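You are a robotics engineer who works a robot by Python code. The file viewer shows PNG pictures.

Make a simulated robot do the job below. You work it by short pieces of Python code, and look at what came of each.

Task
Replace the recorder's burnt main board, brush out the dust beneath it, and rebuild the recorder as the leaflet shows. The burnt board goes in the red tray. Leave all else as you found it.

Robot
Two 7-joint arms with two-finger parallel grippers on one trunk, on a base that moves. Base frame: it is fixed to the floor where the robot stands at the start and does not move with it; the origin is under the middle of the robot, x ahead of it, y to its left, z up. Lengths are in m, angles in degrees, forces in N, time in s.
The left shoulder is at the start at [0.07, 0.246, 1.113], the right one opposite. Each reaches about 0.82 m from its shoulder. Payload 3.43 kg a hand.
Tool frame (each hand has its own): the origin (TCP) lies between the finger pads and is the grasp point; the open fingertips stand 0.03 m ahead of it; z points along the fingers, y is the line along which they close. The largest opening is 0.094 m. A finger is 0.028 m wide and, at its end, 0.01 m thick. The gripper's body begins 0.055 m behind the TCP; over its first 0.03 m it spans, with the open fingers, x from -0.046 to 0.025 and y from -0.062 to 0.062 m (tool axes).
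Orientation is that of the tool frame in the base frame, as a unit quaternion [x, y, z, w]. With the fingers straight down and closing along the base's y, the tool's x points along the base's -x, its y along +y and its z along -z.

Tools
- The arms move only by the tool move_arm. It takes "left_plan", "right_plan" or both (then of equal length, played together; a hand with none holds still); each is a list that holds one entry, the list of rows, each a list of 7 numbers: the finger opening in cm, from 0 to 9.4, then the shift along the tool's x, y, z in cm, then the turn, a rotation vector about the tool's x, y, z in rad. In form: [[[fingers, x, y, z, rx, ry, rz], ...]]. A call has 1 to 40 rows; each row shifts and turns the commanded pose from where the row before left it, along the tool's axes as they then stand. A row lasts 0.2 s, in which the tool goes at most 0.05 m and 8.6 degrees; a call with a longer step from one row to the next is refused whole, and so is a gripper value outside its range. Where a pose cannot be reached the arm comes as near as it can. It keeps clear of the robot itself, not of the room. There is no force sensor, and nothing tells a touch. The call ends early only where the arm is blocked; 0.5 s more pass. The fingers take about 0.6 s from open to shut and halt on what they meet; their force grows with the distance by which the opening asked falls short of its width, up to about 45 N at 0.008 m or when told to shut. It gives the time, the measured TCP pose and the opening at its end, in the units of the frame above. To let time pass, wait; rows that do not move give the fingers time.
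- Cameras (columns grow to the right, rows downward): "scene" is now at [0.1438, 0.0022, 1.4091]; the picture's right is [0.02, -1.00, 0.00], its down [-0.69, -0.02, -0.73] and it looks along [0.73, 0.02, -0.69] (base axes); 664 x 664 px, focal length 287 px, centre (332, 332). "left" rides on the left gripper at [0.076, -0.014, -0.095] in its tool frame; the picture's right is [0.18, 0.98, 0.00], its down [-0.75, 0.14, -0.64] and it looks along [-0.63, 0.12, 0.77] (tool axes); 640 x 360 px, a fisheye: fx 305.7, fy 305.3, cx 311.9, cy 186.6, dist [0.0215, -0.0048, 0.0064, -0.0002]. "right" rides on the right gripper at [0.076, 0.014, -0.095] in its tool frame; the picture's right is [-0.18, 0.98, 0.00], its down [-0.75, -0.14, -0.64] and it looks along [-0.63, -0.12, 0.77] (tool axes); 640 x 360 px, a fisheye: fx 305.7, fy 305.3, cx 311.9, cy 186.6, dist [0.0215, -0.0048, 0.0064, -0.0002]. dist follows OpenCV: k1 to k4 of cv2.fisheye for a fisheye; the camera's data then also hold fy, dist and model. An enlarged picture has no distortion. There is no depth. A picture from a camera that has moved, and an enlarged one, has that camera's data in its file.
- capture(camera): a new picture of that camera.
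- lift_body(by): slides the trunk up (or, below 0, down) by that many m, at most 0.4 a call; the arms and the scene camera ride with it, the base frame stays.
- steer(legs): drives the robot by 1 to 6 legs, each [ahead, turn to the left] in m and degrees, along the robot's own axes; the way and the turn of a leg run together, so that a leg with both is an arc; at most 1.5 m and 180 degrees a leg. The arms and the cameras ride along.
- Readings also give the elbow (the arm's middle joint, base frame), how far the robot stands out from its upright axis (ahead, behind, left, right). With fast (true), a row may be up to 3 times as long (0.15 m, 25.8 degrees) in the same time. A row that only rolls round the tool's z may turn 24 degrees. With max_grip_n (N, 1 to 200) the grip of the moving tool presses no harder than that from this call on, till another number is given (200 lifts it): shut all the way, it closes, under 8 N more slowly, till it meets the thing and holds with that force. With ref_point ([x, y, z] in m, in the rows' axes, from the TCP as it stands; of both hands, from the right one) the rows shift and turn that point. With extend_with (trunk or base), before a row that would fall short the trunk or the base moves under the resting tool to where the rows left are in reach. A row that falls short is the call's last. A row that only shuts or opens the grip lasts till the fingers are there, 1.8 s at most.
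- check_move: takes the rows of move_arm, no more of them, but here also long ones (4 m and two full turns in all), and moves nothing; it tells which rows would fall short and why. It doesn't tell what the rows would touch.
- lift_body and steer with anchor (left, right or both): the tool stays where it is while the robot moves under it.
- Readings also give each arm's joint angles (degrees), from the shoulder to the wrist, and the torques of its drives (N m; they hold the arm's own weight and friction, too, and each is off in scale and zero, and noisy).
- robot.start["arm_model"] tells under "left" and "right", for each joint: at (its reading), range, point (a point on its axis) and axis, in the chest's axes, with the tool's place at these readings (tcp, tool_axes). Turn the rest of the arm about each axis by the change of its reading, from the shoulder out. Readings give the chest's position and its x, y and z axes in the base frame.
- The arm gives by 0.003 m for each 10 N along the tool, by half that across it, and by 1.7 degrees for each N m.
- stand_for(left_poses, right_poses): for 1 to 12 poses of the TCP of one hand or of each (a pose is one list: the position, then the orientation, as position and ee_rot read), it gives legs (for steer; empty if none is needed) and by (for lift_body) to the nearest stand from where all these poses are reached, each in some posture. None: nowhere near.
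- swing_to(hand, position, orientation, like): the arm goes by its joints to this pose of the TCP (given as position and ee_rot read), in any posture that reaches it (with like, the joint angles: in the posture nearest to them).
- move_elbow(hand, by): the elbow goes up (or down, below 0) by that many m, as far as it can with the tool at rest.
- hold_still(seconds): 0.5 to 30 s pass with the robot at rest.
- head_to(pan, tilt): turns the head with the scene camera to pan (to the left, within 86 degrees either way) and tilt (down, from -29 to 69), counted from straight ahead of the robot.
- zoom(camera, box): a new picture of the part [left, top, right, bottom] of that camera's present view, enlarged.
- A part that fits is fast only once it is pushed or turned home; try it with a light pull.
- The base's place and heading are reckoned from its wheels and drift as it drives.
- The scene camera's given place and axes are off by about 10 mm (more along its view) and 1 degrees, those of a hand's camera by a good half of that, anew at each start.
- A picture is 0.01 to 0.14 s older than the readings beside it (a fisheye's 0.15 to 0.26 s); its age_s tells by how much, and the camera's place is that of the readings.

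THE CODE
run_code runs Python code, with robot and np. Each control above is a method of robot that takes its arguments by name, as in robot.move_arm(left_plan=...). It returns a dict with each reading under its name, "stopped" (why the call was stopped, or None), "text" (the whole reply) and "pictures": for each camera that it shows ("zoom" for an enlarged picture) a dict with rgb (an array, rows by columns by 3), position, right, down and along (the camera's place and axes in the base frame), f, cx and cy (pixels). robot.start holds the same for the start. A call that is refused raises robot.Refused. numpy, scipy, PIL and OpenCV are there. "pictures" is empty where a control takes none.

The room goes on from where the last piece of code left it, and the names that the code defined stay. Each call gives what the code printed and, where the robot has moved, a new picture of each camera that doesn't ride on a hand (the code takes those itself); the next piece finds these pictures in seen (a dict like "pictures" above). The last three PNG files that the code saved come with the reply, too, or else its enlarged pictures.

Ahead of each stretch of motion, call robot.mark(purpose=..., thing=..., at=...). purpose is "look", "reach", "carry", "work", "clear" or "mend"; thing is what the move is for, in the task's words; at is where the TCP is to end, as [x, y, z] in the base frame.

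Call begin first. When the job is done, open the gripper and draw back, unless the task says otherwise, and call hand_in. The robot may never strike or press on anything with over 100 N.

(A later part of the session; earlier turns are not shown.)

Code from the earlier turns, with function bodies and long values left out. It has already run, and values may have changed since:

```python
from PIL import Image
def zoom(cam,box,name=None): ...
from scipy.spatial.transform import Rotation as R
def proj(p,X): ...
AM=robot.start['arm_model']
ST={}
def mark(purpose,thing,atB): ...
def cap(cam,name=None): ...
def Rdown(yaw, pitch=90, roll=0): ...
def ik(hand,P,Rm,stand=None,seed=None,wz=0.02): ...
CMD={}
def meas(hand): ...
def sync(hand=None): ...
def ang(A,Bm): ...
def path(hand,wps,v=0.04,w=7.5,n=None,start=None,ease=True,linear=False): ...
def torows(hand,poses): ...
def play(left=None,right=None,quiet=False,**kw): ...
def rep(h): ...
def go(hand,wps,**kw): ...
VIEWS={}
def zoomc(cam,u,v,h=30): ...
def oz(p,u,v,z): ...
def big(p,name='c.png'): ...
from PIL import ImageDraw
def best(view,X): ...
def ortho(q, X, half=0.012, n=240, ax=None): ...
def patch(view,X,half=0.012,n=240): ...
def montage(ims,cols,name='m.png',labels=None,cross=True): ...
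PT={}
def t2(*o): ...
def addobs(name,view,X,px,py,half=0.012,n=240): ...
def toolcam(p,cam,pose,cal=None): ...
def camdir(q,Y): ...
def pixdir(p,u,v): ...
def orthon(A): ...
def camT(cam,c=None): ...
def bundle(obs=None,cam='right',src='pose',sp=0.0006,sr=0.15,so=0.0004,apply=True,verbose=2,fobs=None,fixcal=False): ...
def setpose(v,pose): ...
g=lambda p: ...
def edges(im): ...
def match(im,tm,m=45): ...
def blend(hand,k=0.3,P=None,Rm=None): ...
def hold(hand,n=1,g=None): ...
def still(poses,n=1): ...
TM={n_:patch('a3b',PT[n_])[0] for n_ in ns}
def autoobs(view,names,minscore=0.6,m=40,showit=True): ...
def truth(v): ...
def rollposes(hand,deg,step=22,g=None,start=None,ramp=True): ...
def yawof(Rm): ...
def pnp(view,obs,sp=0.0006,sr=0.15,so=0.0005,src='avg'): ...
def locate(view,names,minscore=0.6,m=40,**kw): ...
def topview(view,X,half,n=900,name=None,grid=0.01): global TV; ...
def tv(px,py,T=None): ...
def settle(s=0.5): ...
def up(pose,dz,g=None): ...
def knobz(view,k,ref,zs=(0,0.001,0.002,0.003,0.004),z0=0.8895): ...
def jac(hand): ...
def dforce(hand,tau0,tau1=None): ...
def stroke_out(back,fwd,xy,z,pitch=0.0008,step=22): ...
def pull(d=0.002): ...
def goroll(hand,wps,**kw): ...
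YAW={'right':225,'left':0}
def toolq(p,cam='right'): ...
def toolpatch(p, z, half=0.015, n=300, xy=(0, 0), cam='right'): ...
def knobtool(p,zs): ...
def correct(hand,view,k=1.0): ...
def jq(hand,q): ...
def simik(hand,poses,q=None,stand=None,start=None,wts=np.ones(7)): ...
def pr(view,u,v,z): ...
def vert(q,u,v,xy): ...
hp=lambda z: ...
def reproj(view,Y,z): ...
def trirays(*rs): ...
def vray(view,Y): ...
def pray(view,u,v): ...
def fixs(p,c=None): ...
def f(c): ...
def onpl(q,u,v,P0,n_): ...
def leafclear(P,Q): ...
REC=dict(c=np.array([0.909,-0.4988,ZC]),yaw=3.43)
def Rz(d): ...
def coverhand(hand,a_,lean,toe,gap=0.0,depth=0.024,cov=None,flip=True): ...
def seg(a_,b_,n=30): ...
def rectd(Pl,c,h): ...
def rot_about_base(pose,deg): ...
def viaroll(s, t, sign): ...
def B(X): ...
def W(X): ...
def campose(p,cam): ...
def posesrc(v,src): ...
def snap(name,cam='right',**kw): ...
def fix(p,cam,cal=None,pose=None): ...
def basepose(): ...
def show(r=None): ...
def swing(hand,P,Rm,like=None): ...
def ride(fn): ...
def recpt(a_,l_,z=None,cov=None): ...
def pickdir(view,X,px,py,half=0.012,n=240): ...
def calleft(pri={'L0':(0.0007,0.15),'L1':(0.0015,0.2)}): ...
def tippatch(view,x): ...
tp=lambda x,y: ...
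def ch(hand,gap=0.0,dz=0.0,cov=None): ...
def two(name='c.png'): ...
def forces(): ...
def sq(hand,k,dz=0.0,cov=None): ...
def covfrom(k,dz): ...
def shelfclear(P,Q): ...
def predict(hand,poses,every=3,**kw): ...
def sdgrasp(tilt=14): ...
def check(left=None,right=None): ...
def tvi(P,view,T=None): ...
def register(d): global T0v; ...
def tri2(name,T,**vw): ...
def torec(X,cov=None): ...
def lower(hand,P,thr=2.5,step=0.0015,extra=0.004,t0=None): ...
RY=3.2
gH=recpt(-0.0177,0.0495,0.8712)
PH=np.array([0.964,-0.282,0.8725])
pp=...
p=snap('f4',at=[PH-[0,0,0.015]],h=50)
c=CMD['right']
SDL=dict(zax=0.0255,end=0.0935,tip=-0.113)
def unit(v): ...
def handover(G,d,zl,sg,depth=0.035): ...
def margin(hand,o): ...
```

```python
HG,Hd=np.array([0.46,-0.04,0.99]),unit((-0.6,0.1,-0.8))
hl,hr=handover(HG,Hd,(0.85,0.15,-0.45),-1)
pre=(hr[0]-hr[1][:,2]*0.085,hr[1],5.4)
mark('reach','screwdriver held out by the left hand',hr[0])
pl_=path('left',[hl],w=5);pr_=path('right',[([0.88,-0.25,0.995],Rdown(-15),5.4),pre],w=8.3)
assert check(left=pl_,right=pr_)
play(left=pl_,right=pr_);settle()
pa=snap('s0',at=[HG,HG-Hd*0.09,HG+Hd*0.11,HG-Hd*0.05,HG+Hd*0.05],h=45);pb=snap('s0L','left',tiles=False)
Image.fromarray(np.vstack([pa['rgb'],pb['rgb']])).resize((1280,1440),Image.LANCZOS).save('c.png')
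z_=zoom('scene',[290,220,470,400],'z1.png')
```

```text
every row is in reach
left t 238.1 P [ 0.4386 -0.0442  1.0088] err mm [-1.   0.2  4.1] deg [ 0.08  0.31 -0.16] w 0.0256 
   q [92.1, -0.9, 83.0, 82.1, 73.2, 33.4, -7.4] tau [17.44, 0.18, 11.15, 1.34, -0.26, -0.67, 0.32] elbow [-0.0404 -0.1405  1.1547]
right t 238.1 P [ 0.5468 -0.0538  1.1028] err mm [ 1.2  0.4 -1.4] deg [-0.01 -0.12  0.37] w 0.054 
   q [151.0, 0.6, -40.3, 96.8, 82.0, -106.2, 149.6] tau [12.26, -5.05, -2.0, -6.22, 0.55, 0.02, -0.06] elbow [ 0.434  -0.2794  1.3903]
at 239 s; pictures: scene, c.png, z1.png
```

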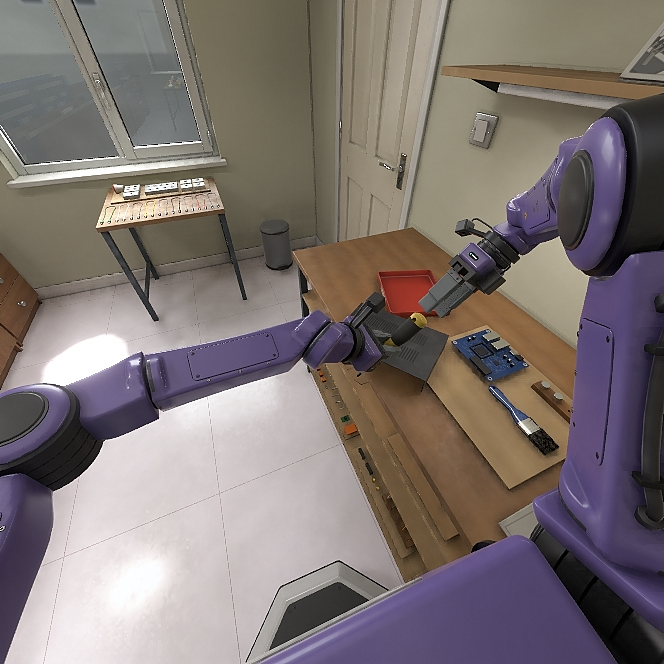

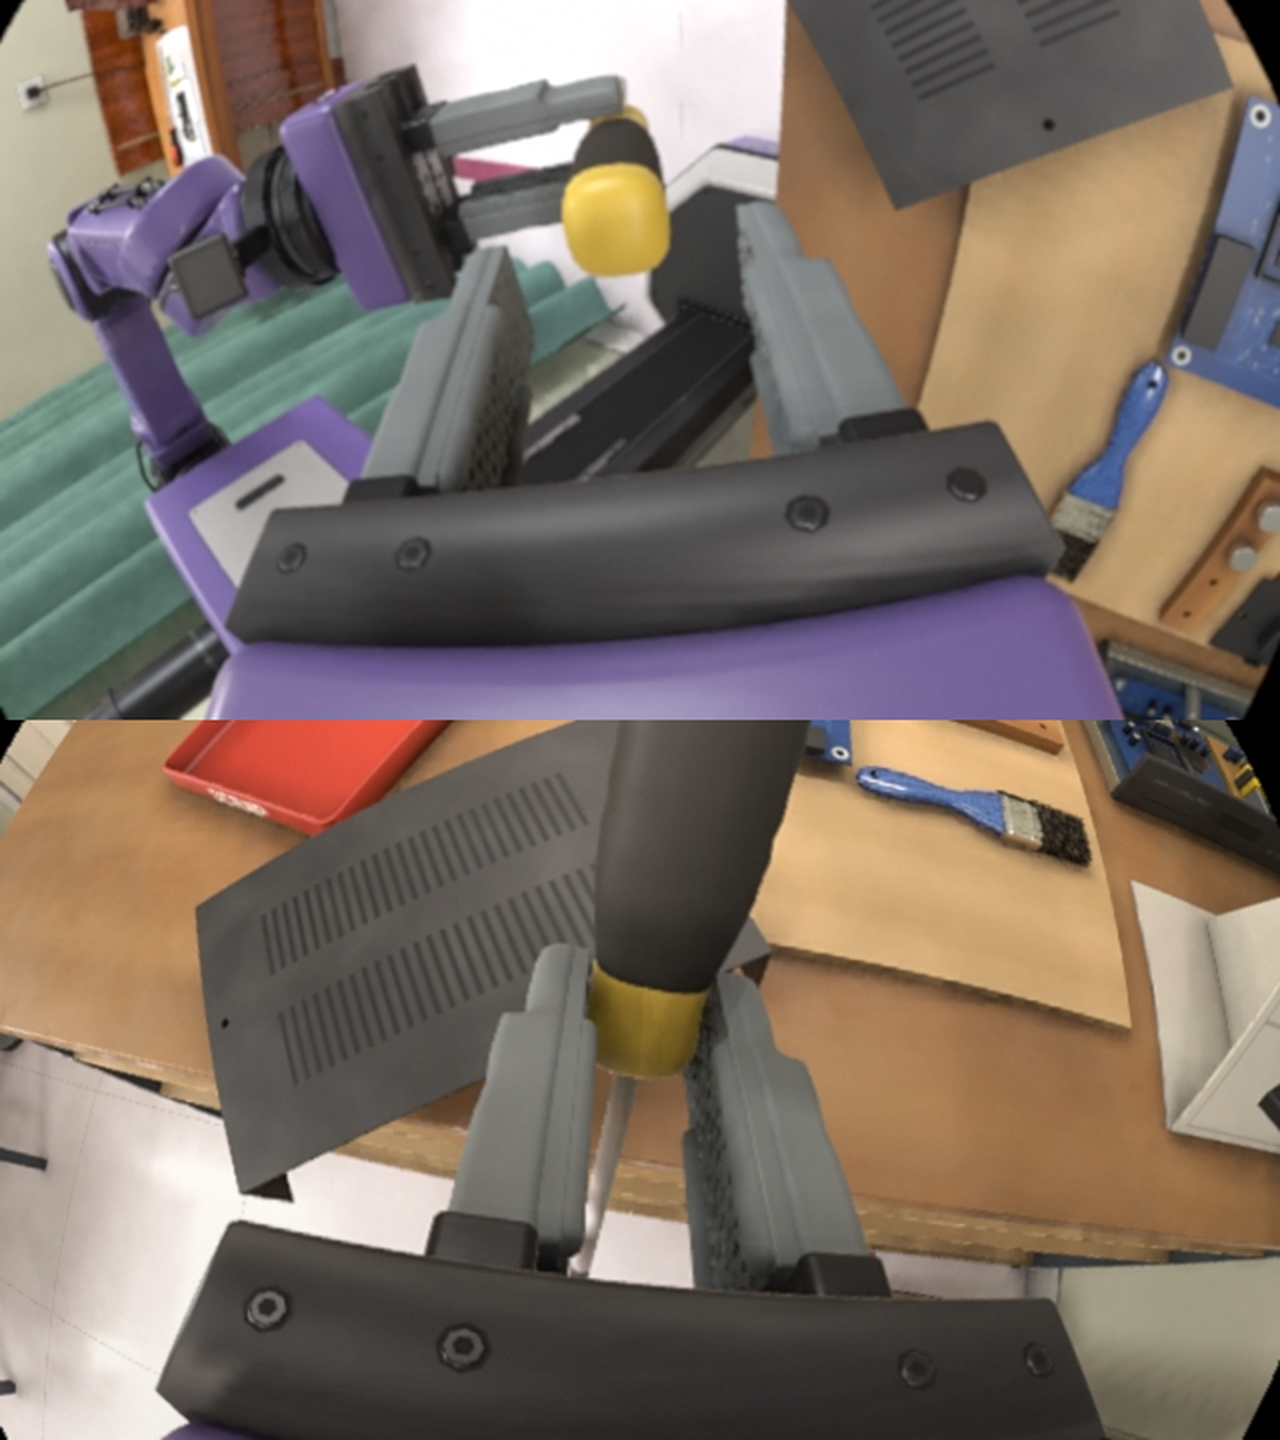

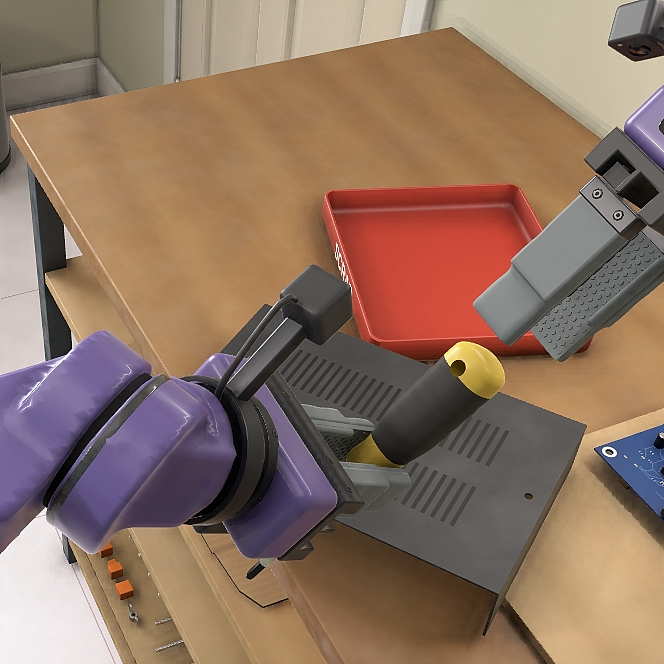

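```python
Pl,Rl=meas('left');Pl=(Pl+VIEWS['s0L']['campose'][0])/2
Pr,Rr=posesrc('s0','avg')
sdp=lambda s_:Pl+Rl@np.array([s_,0,SDL['zax']])
for s_ in(SDL['end'],0.05,0,SDL['tip']): print(s_,Rr.T@(sdp(s_)-Pr))
zz=zoomc('right',312,75,65);zz['_pose']=(Pr,Rr)
I=Image.fromarray(zz['rgb']);d=ImageDraw.Draw(I);q=fix(zz,'right')
for s_ in(SDL['end'],0.075,0.05,0.013,0,-0.013,-0.06,SDL['tip']):
    x,y=proj(q,sdp(s_));d.ellipse([x-3,y-3,x+3,y+3],outline=(255,0,0))
ze=(Rr.T@(sdp(SDL['end'])-Pr))[2]
im=toolpatch(zz,ze+0.008,0.032,640)
Image.fromarray(np.hstack([np.array(I),im])).save('m.png')
I=Image.fromarray(z_['rgb']);d=ImageDraw.Draw(I);q=fixs(z_)
for s_ in(SDL['end'],0.05,0,SDL['tip']):
    x,y=proj(q,sdp(s_));d.ellipse([x-3,y-3,x+3,y+3],outline=(255,0,0))
for sg in(-1,1):
    x,y=proj(q,Pr+Rr@np.array([0,sg*0.027,0.03]));d.ellipse([x-3,y-3,x+3,y+3],outline=(0,255,0))
I.save('m2.png')
```

```text
0.0935 [ 0.0007 -0.0038  0.0464]
0.05 [ 0.0007 -0.0035  0.0899]
0 [ 0.0007 -0.0031  0.1399]
-0.113 [ 0.0007 -0.0023  0.2529]
at 239 s; pictures: m.png, m2.png
```

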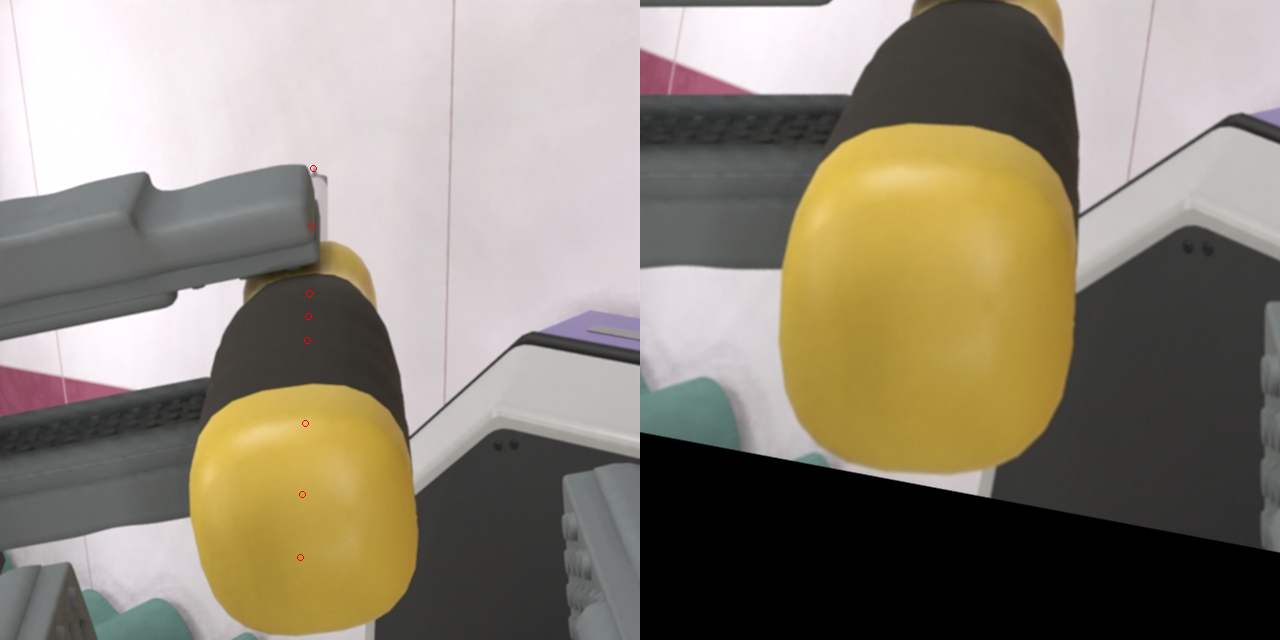

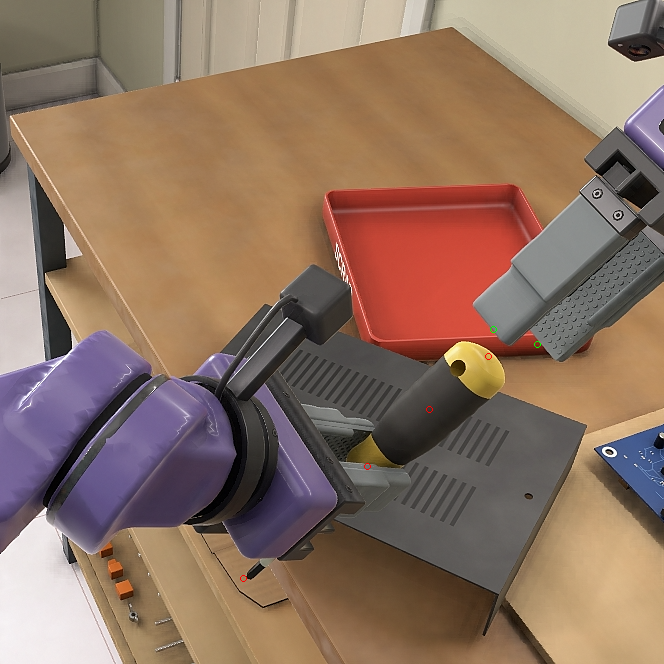

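```python
c=CMD['right'];Rt=c[1]@R.from_euler('x',-0.6,degrees=True).as_matrix()
Pt=c[0]+c[1]@np.array([0.0007,-0.0030,0.0814])
pp=path('right',[(Pt-Rt[:,2]*0.06,Rt,5.0),(Pt,Rt,4.4)],v=0.022)
play(right=still(pp));t0=list(ST['right_joint torques']);tl0=list(ST['left_joint torques'])
play(right=[(Pt,Rt,0.0)]*2,max_grip_n=200);settle();print(dforce('right',t0),dforce('left',tl0));rep('left')
HAND=dict(right=[Pt.copy(),Rt.copy()],left=[np.copy(x) for x in CMD['left'][:2]],mr=meas('right'),ml=meas('left'))
two()
```

```text
right t 239.9 P [ 0.4955 -0.0446  1.0408] err mm [ 0.9  1.4 -0.5] deg [-0.04  0.06  0.02] w 0.0444 
   q [146.0, -5.5, -35.6, 104.8, 86.0, -95.2, 139.9] tau [12.21, -4.33, -2.59, -5.44, 0.46, -0.04, -0.09] elbow [ 0.4026 -0.2592  1.3759]
right t 240.9 P [ 0.4952 -0.0447  1.0406] err mm [ 0.6  1.3 -0.7] deg [0.05 0.05 0.2 ] w 0.03 
   q [146.0, -5.5, -35.5, 104.8, 86.0, -95.1, 139.9] tau [12.61, -4.08, -2.79, -5.22, 0.42, -0.14, -0.06] elbow [ 0.4026 -0.2592  1.3759]
[ 0.1614 -0.6673  0.1064] [ 1.0231 -0.0376  0.3382]
left t 241.4 P [ 0.4387 -0.044   1.0086] err mm [-0.9  0.4  3.9] deg [ 0.18  0.33 -0.11] w 0.0256 
   q [92.1, -0.9, 82.9, 82.1, 72.9, 33.4, -7.3] tau [17.31, 0.42, 11.61, 1.35, -0.23, -0.83, 0.24] elbow [-0.0404 -0.1405  1.1547]
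at 241 s; pictures: scene, c.png
```

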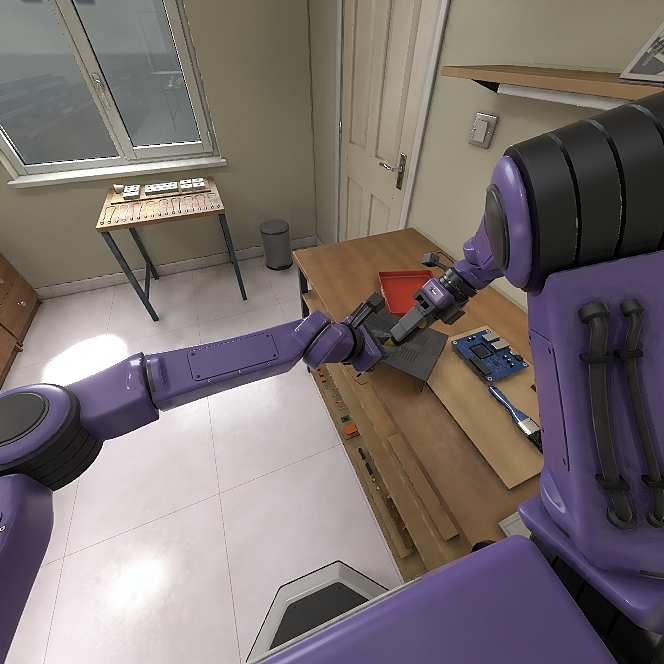

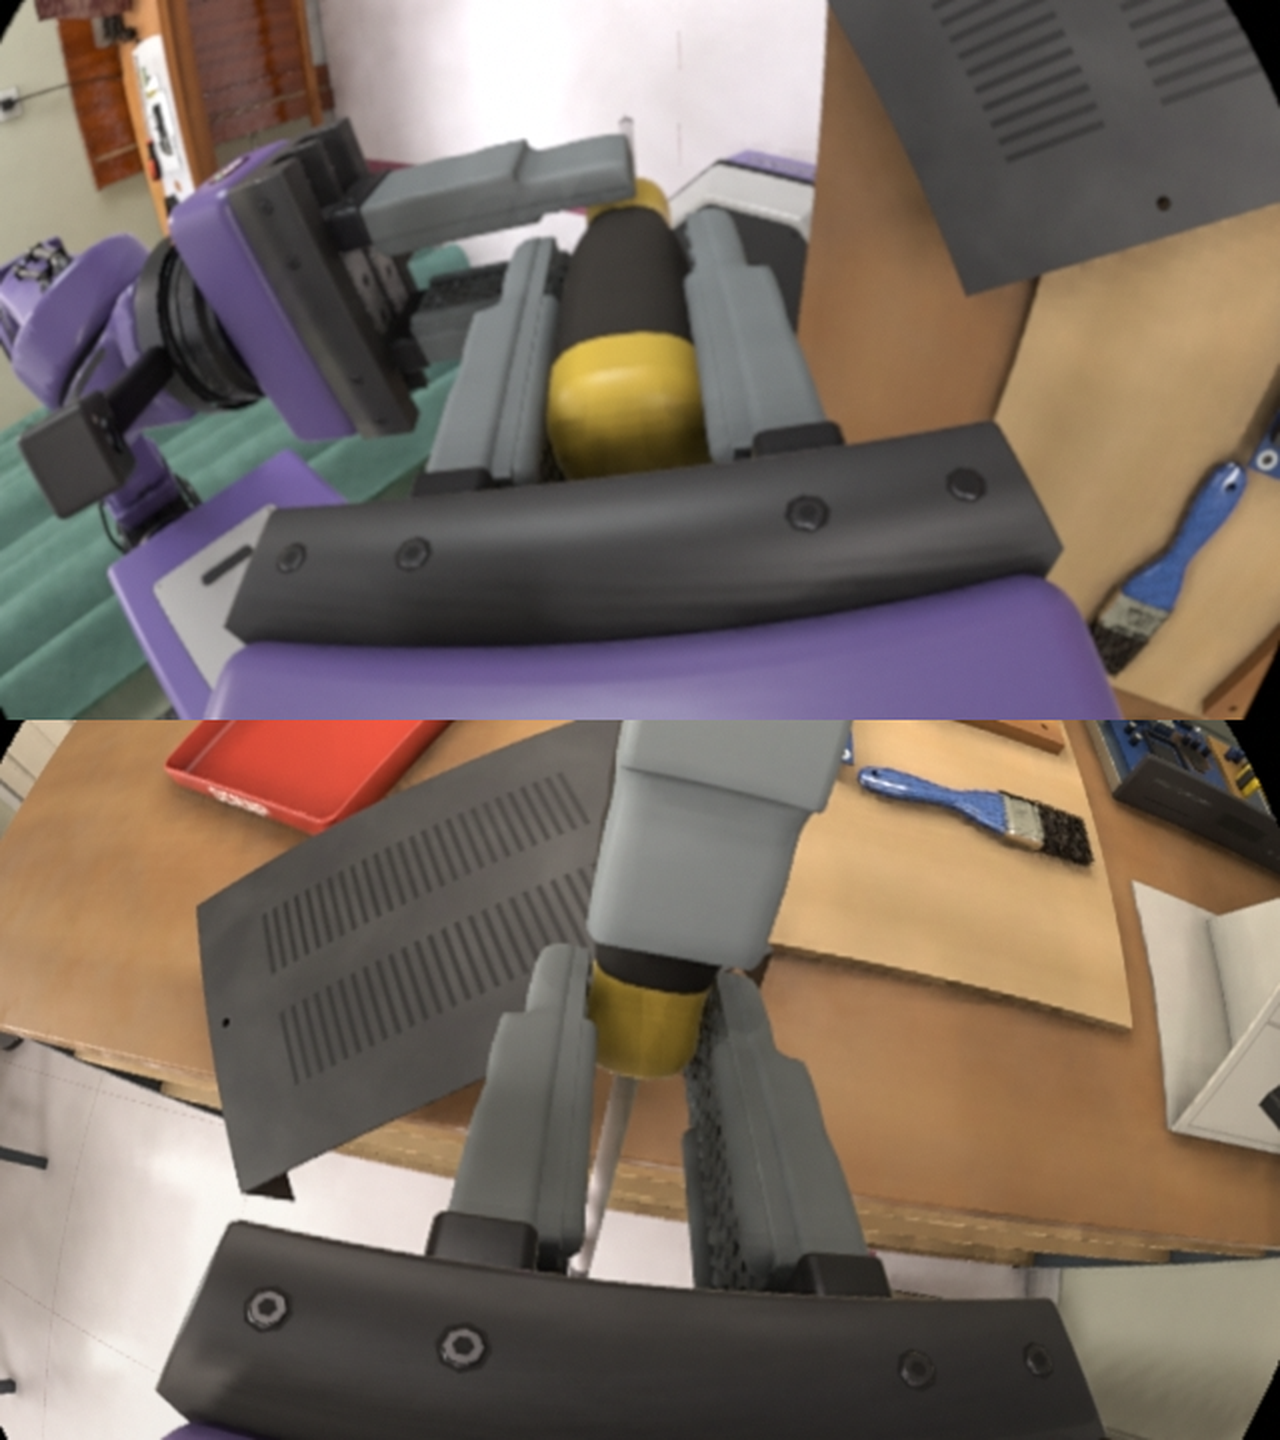

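```python
c=CMD['left'];zl=c[1][:,2];mark('clear','screwdriver (left hand)',c[0]-zl*0.06)
play(left=[(c[0],c[1],4.4),(c[0]-zl*0.01,c[1],5.0),(c[0]-zl*0.04,c[1],5.0),(c[0]-zl*0.06,c[1],5.0)]);settle()
Pr,Rr=meas('right');tipw=Pr+Rr@np.array([0,0,0.1716])
snap('t0','right',at=[tipw],h=12);snap('t0L','left',at=[tipw],h=14);snap('t0S','scene',at=[tipw],h=14)
ims=[]
for v,cam in(('t0','right'),('t0L','left'),('t0S','scene')):
    t=VIEWS[v]['tiles'][0];I=Image.fromarray(t['rgb']).crop((0,0,640,640));x,y=proj(fix(t,cam),tipw);ImageDraw.Draw(I).ellipse([x-3,y-3,x+3,y+3],outline=(255,0,0));ims.append(np.array(I));print(t['f'])
Image.fromarray(np.hstack(ims)).save('m.png');two()
```

```text
left t 243.0 P [ 0.3931 -0.0538  1.0417] err mm [1.4 0.7 2.3] deg [ 0.45  0.24 -0.09] w 0.0502 
   q [96.3, 9.2, 84.3, 94.6, 72.2, 35.9, -4.4] tau [16.87, 0.95, 11.36, 1.07, -0.21, -0.55, 0.34] elbow [-0.0928 -0.1362  1.1786]
2387.5
2387.5
4597.0
at 244 s; pictures: scene, m.png, c.png
```

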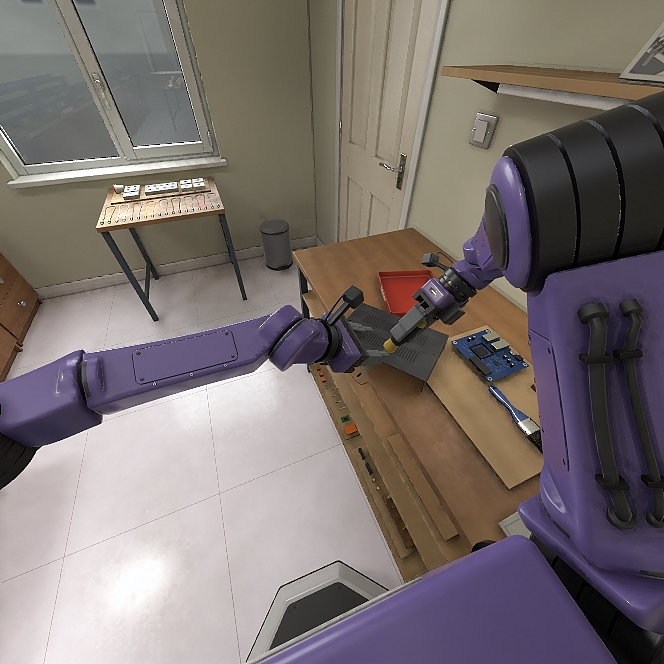

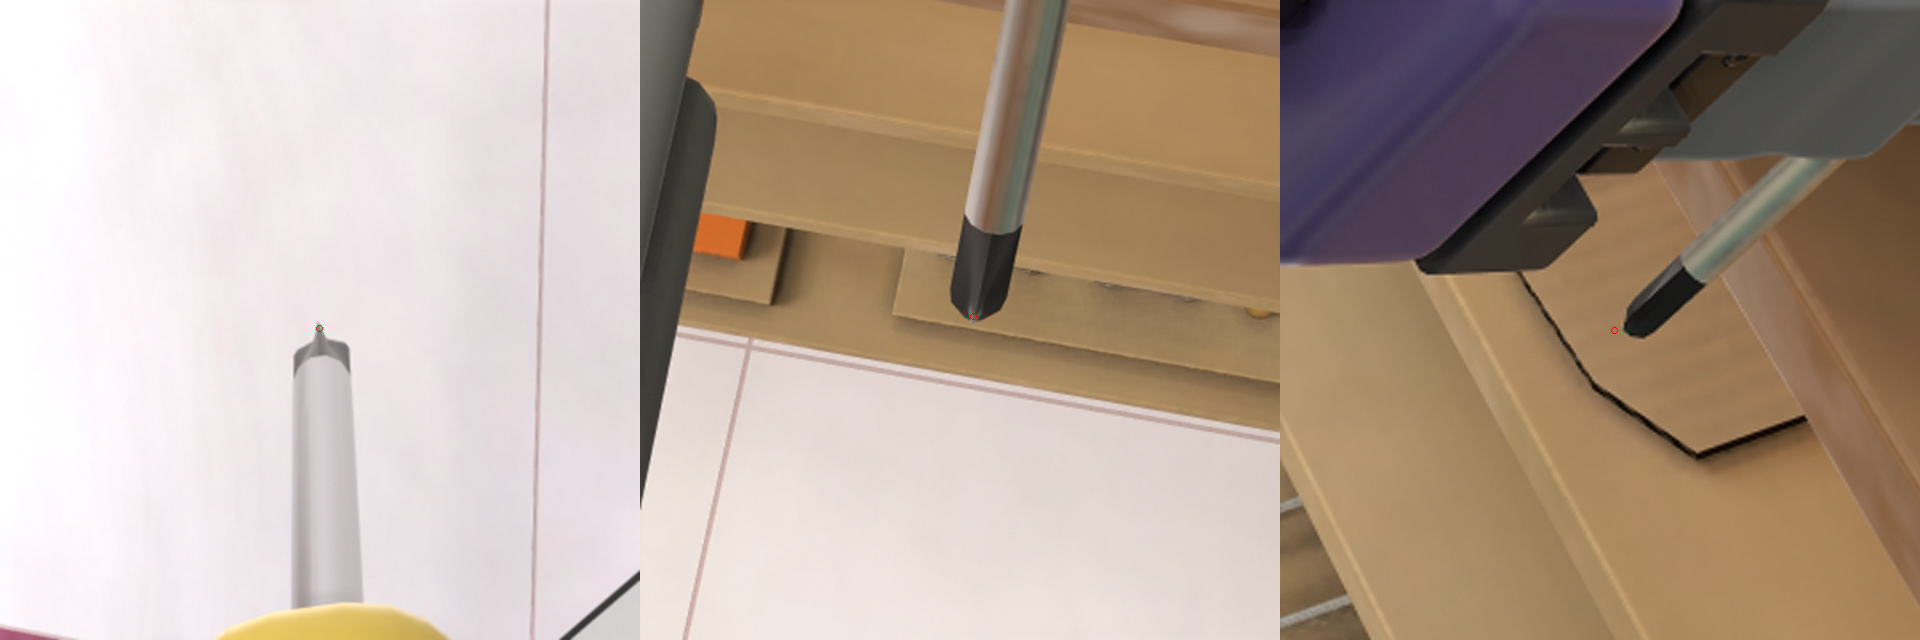

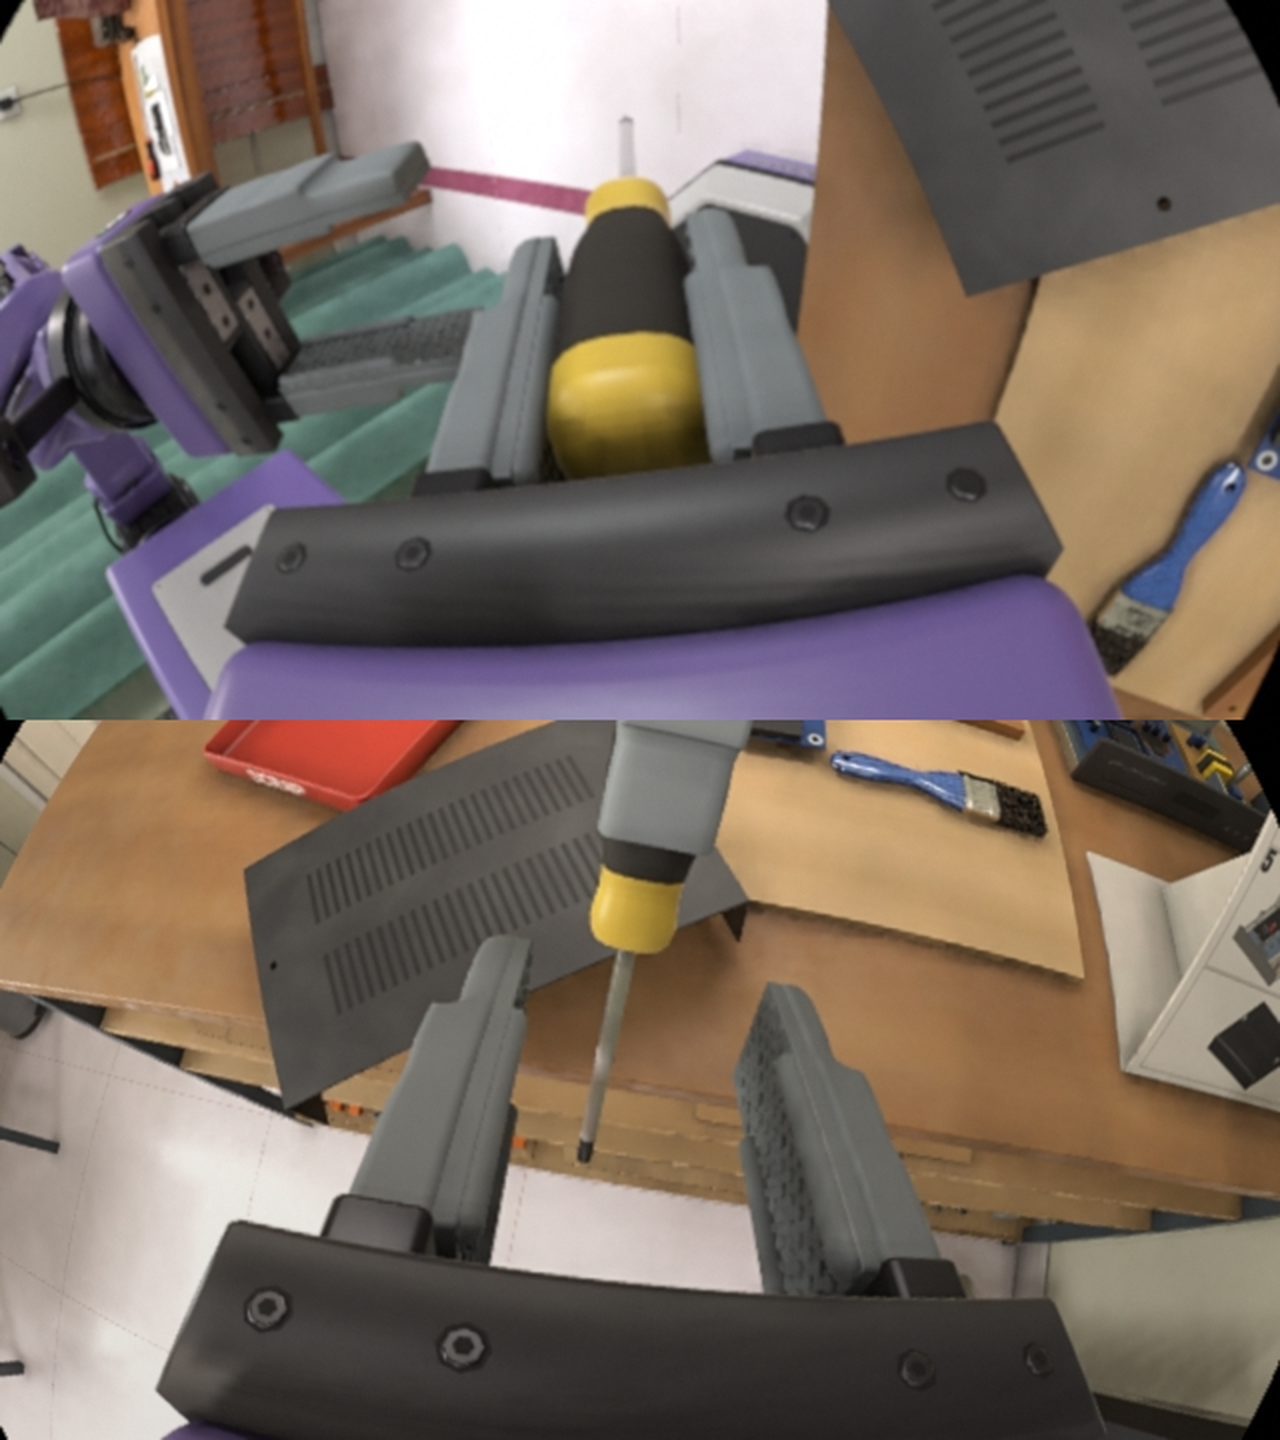

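```python
import dis
print(rep('right')); print(rep('left'))
print(basepose())
print(ST.keys())
print({k:np.round(v,4) for k,v in PT.items()})
print(list(TM.keys()))
print(list(VIEWS.keys()))
print(REC, RY)
print(YAW)
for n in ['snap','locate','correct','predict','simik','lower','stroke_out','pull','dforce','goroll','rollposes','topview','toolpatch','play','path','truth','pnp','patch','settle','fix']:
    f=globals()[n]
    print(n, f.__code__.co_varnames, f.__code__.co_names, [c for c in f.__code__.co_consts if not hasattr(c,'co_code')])
```

```text
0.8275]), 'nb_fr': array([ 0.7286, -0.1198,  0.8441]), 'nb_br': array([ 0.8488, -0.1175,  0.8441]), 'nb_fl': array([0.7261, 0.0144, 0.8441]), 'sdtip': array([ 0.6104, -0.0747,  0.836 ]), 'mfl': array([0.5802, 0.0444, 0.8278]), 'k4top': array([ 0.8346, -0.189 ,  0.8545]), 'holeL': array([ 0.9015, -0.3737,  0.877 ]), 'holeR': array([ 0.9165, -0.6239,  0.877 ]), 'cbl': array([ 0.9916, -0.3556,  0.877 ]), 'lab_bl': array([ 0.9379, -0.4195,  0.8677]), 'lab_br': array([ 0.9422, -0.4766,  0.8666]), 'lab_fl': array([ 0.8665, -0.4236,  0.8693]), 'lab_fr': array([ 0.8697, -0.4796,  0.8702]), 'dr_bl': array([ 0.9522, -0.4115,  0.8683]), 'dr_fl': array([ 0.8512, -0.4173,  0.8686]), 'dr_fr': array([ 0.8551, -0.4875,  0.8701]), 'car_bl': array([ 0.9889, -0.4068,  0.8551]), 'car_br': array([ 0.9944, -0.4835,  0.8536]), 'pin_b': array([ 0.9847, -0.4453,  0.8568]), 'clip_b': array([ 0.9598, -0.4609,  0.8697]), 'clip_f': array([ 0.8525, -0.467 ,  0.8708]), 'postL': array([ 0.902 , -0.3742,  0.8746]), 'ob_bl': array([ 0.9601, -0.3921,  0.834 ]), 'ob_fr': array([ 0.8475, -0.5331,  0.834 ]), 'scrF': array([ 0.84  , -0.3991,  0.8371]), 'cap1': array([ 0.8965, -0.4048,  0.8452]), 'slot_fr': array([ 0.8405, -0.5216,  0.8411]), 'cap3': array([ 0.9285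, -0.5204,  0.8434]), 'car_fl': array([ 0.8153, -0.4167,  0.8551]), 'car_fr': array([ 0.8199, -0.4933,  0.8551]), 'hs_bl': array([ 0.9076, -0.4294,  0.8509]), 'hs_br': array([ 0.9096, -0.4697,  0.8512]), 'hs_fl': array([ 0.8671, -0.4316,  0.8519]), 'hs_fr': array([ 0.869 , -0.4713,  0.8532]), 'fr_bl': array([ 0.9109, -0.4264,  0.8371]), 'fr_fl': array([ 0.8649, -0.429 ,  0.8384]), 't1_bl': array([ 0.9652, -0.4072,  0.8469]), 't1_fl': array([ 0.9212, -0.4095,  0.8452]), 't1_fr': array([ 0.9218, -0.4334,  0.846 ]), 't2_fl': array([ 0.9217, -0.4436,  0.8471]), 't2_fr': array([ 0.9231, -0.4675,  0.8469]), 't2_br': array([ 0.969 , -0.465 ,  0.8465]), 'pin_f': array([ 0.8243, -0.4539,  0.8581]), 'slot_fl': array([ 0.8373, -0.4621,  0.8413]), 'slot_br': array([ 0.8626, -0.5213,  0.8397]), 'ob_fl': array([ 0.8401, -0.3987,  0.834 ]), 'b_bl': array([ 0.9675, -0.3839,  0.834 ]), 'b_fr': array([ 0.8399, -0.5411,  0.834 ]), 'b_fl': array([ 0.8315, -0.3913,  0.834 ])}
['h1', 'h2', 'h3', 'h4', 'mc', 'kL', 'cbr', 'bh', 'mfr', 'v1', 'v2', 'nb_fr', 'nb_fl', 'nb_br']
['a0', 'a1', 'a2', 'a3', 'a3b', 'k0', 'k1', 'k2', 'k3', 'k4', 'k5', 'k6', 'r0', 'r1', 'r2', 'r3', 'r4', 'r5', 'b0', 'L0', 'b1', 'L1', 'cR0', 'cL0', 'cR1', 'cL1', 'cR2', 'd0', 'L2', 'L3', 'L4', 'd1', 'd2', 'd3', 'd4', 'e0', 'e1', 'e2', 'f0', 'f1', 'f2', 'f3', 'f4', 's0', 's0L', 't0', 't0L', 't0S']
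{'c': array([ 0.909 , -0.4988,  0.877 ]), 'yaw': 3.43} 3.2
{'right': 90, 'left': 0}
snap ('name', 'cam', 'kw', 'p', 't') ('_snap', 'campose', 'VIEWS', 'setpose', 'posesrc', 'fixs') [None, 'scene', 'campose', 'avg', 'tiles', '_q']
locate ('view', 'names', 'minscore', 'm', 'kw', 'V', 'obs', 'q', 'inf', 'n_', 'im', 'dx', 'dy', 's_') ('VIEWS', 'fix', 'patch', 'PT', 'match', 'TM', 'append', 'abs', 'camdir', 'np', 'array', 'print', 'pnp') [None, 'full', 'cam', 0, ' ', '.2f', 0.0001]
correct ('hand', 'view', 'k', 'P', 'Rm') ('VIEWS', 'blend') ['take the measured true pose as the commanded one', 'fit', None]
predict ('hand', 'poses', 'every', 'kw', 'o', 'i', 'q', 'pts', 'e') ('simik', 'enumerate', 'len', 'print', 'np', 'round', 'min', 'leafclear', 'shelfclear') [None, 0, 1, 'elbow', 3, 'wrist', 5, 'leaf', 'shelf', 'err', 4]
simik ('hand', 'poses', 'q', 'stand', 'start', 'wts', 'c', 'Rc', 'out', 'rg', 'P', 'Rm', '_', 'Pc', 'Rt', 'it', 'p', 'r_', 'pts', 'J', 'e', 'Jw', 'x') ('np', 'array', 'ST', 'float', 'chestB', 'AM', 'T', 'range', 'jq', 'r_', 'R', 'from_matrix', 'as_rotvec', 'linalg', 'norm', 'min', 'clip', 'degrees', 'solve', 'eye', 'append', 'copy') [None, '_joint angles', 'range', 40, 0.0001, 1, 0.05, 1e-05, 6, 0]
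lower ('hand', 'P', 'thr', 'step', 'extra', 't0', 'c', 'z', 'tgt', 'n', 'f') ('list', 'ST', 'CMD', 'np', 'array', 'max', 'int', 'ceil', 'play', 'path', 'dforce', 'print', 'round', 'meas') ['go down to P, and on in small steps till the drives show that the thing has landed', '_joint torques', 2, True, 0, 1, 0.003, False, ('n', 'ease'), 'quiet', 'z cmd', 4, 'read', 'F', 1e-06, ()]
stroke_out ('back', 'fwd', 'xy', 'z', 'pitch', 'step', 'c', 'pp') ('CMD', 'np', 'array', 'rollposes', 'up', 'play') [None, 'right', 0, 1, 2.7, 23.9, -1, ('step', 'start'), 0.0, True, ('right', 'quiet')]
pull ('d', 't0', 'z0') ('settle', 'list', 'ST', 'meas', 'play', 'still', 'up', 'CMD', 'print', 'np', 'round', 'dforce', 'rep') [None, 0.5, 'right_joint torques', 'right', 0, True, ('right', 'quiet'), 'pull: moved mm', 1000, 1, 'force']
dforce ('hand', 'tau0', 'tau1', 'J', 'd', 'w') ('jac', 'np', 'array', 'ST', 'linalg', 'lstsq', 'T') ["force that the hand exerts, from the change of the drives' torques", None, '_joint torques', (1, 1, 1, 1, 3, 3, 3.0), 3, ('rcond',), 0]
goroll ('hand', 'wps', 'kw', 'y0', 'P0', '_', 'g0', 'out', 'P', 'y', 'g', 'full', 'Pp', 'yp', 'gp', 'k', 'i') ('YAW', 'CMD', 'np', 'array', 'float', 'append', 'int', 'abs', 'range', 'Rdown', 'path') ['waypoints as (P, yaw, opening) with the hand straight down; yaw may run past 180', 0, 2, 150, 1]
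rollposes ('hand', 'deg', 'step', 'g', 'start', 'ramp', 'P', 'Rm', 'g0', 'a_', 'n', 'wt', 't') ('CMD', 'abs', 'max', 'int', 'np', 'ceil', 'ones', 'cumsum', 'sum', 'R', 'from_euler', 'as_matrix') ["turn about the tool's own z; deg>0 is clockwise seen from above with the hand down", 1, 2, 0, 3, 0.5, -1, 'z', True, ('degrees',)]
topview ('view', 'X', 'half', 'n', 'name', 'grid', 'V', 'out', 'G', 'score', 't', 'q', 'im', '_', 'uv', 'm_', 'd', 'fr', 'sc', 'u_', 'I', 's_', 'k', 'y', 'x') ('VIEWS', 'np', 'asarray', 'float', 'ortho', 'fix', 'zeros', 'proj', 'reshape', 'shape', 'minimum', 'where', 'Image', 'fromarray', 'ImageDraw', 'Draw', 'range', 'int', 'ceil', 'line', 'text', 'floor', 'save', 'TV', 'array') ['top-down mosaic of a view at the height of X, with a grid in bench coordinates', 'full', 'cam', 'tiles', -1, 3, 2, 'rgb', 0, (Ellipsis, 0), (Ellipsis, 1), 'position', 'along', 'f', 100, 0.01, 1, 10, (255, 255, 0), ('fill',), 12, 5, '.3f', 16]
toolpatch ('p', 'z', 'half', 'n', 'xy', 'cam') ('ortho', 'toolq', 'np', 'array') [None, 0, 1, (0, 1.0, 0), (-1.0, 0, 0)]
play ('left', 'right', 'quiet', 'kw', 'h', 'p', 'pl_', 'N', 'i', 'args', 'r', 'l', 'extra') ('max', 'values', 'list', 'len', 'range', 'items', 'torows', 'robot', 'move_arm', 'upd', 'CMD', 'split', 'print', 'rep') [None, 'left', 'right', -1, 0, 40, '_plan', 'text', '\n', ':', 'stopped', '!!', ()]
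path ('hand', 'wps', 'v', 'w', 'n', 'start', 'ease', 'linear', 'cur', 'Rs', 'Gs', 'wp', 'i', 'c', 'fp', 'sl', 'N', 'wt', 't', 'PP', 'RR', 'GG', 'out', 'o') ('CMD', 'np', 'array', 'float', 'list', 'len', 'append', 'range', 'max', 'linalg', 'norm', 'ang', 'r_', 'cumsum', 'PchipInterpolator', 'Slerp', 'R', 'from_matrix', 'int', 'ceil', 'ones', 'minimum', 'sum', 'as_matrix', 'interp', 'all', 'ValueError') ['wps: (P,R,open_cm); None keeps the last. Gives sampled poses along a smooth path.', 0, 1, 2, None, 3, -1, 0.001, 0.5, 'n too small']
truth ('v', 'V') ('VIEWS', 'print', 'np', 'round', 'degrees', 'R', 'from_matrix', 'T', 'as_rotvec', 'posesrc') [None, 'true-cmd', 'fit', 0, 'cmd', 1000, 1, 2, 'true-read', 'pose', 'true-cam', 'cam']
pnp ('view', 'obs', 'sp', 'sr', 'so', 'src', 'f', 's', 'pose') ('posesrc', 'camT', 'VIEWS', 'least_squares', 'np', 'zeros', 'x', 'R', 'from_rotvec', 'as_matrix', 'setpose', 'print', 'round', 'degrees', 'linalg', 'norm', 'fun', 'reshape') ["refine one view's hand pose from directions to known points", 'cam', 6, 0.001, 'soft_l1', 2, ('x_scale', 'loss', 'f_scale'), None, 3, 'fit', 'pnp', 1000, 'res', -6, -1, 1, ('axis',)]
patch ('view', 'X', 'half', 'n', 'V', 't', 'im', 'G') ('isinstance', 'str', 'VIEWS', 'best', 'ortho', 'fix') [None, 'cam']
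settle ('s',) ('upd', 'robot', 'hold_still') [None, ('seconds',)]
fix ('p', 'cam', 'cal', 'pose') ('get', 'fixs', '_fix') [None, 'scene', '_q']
at 244 s; pictures: none, as the robot has not moved
```

```python
p=cap('scene'); Image.fromarray(p['rgb']).resize((1100,1100)).save('s.png')
two('c.png')
```

```text
at 244 s; pictures: s.png, c.png
```

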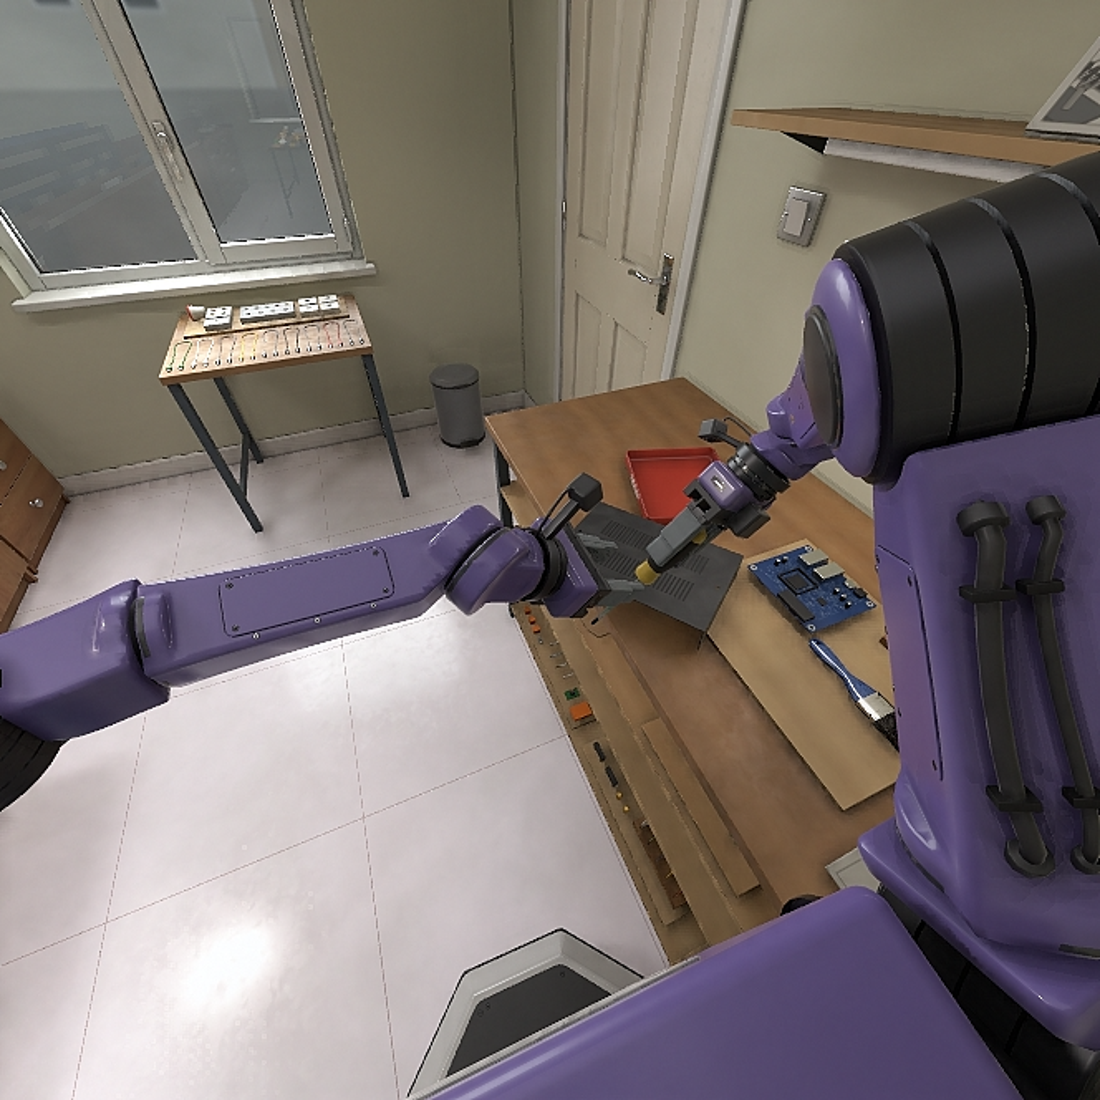

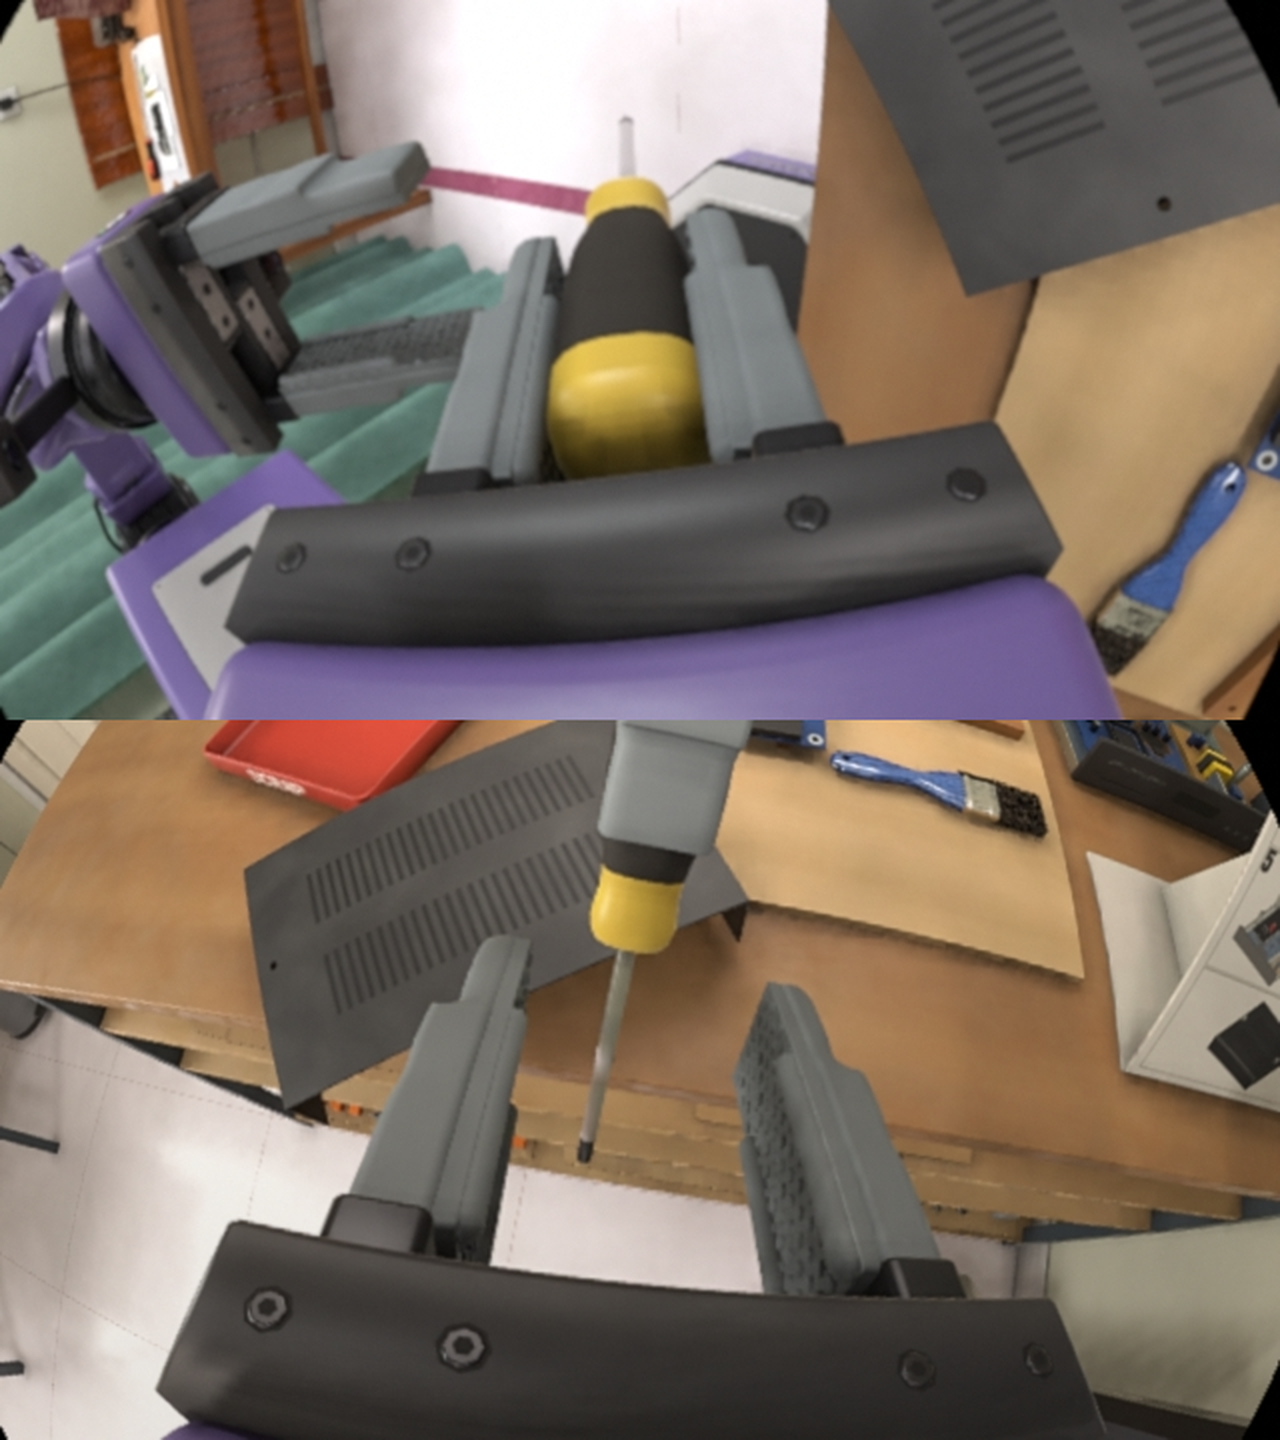

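```python
XB_=recpt(0.0,0.037,0.836)
T=topview('f0',XB_,0.10,n=1000,name='a.png',grid=0.02)
T=topview('f1',XB_,0.10,n=1000,name='b.png',grid=0.02)
print(basepose()); rep('right'); rep('left')
print(ST['right_joint angles'] if 'right_joint angles' in ST else list(ST.keys()))
print(AM['right'] if isinstance(AM,dict) else AM)
```

```text
(array([ 0.1604, -0.5024,  0.    ]), np.float64(88.1))
right t 243.5 P [ 0.4952 -0.0454  1.0407] err mm [ 0.6  0.6 -0.6] deg [-0.01 -0.09  0.07] w 0.03 
   q [146.0, -5.6, -35.5, 104.8, 86.0, -95.0, 139.8] tau [12.73, -3.89, -2.91, -5.75, 0.5, -0.21, -0.04] elbow [ 0.4026 -0.2592  1.3759]
left t 243.5 P [ 0.3917 -0.0554  1.0416] err mm [-0.1 -1.   2.2] deg [ 0.01  0.28 -0.04] w 0.0502 
   q [96.4, 9.2, 84.3, 94.7, 72.3, 35.9, -4.4] tau [16.31, 0.93, 11.14, 0.5, -0.21, -0.64, 0.22] elbow [-0.0963 -0.1352  1.1788]
[146.0, -5.6, -35.5, 104.8, 86.0, -95.0, 139.8]
{'at': [169.46, -4.54, -8.64, 126.8, 22.07, -50.94, -0.6], 'range': [[-66.0, 170.0], [-23.0, 147.0], [-147.0, 147.0], [2.0, 144.0], [-164.0, 164.0], [-164.0, 164.0], [-172.0, 172.0]], 'point': [[0.0699, -0.177, 0.0001], [0.0699, -0.2463, 0.0001], [0.0857, -0.2394, 0.0852], [0.1515, -0.2278, 0.2788], [0.2449, -0.2465, 0.2218], [0.3975, -0.2845, 0.0575], [0.3975, -0.2845, 0.0025]], 'axis': [[0.0, -1.0, 0.0], [0.9832, 0.0, -0.1827], [0.1822, 0.0792, 0.9801], [0.1334, 0.9856, -0.1044], [0.6709, -0.1673, -0.7224], [-0.0088, -0.866, -0.4999], [0.0002, -0.0003, -1.0]], 'slides': [False, False, False, False, False, False, False], 'tcp': [0.3976, -0.2846, -0.1325], 'tool_axes': [[-1.0, -0.0001, -0.0002], [-0.0001, 1.0, -0.0003], [0.0002, -0.0003, -1.0]]}
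at 244 s; pictures: a.png, b.png
```

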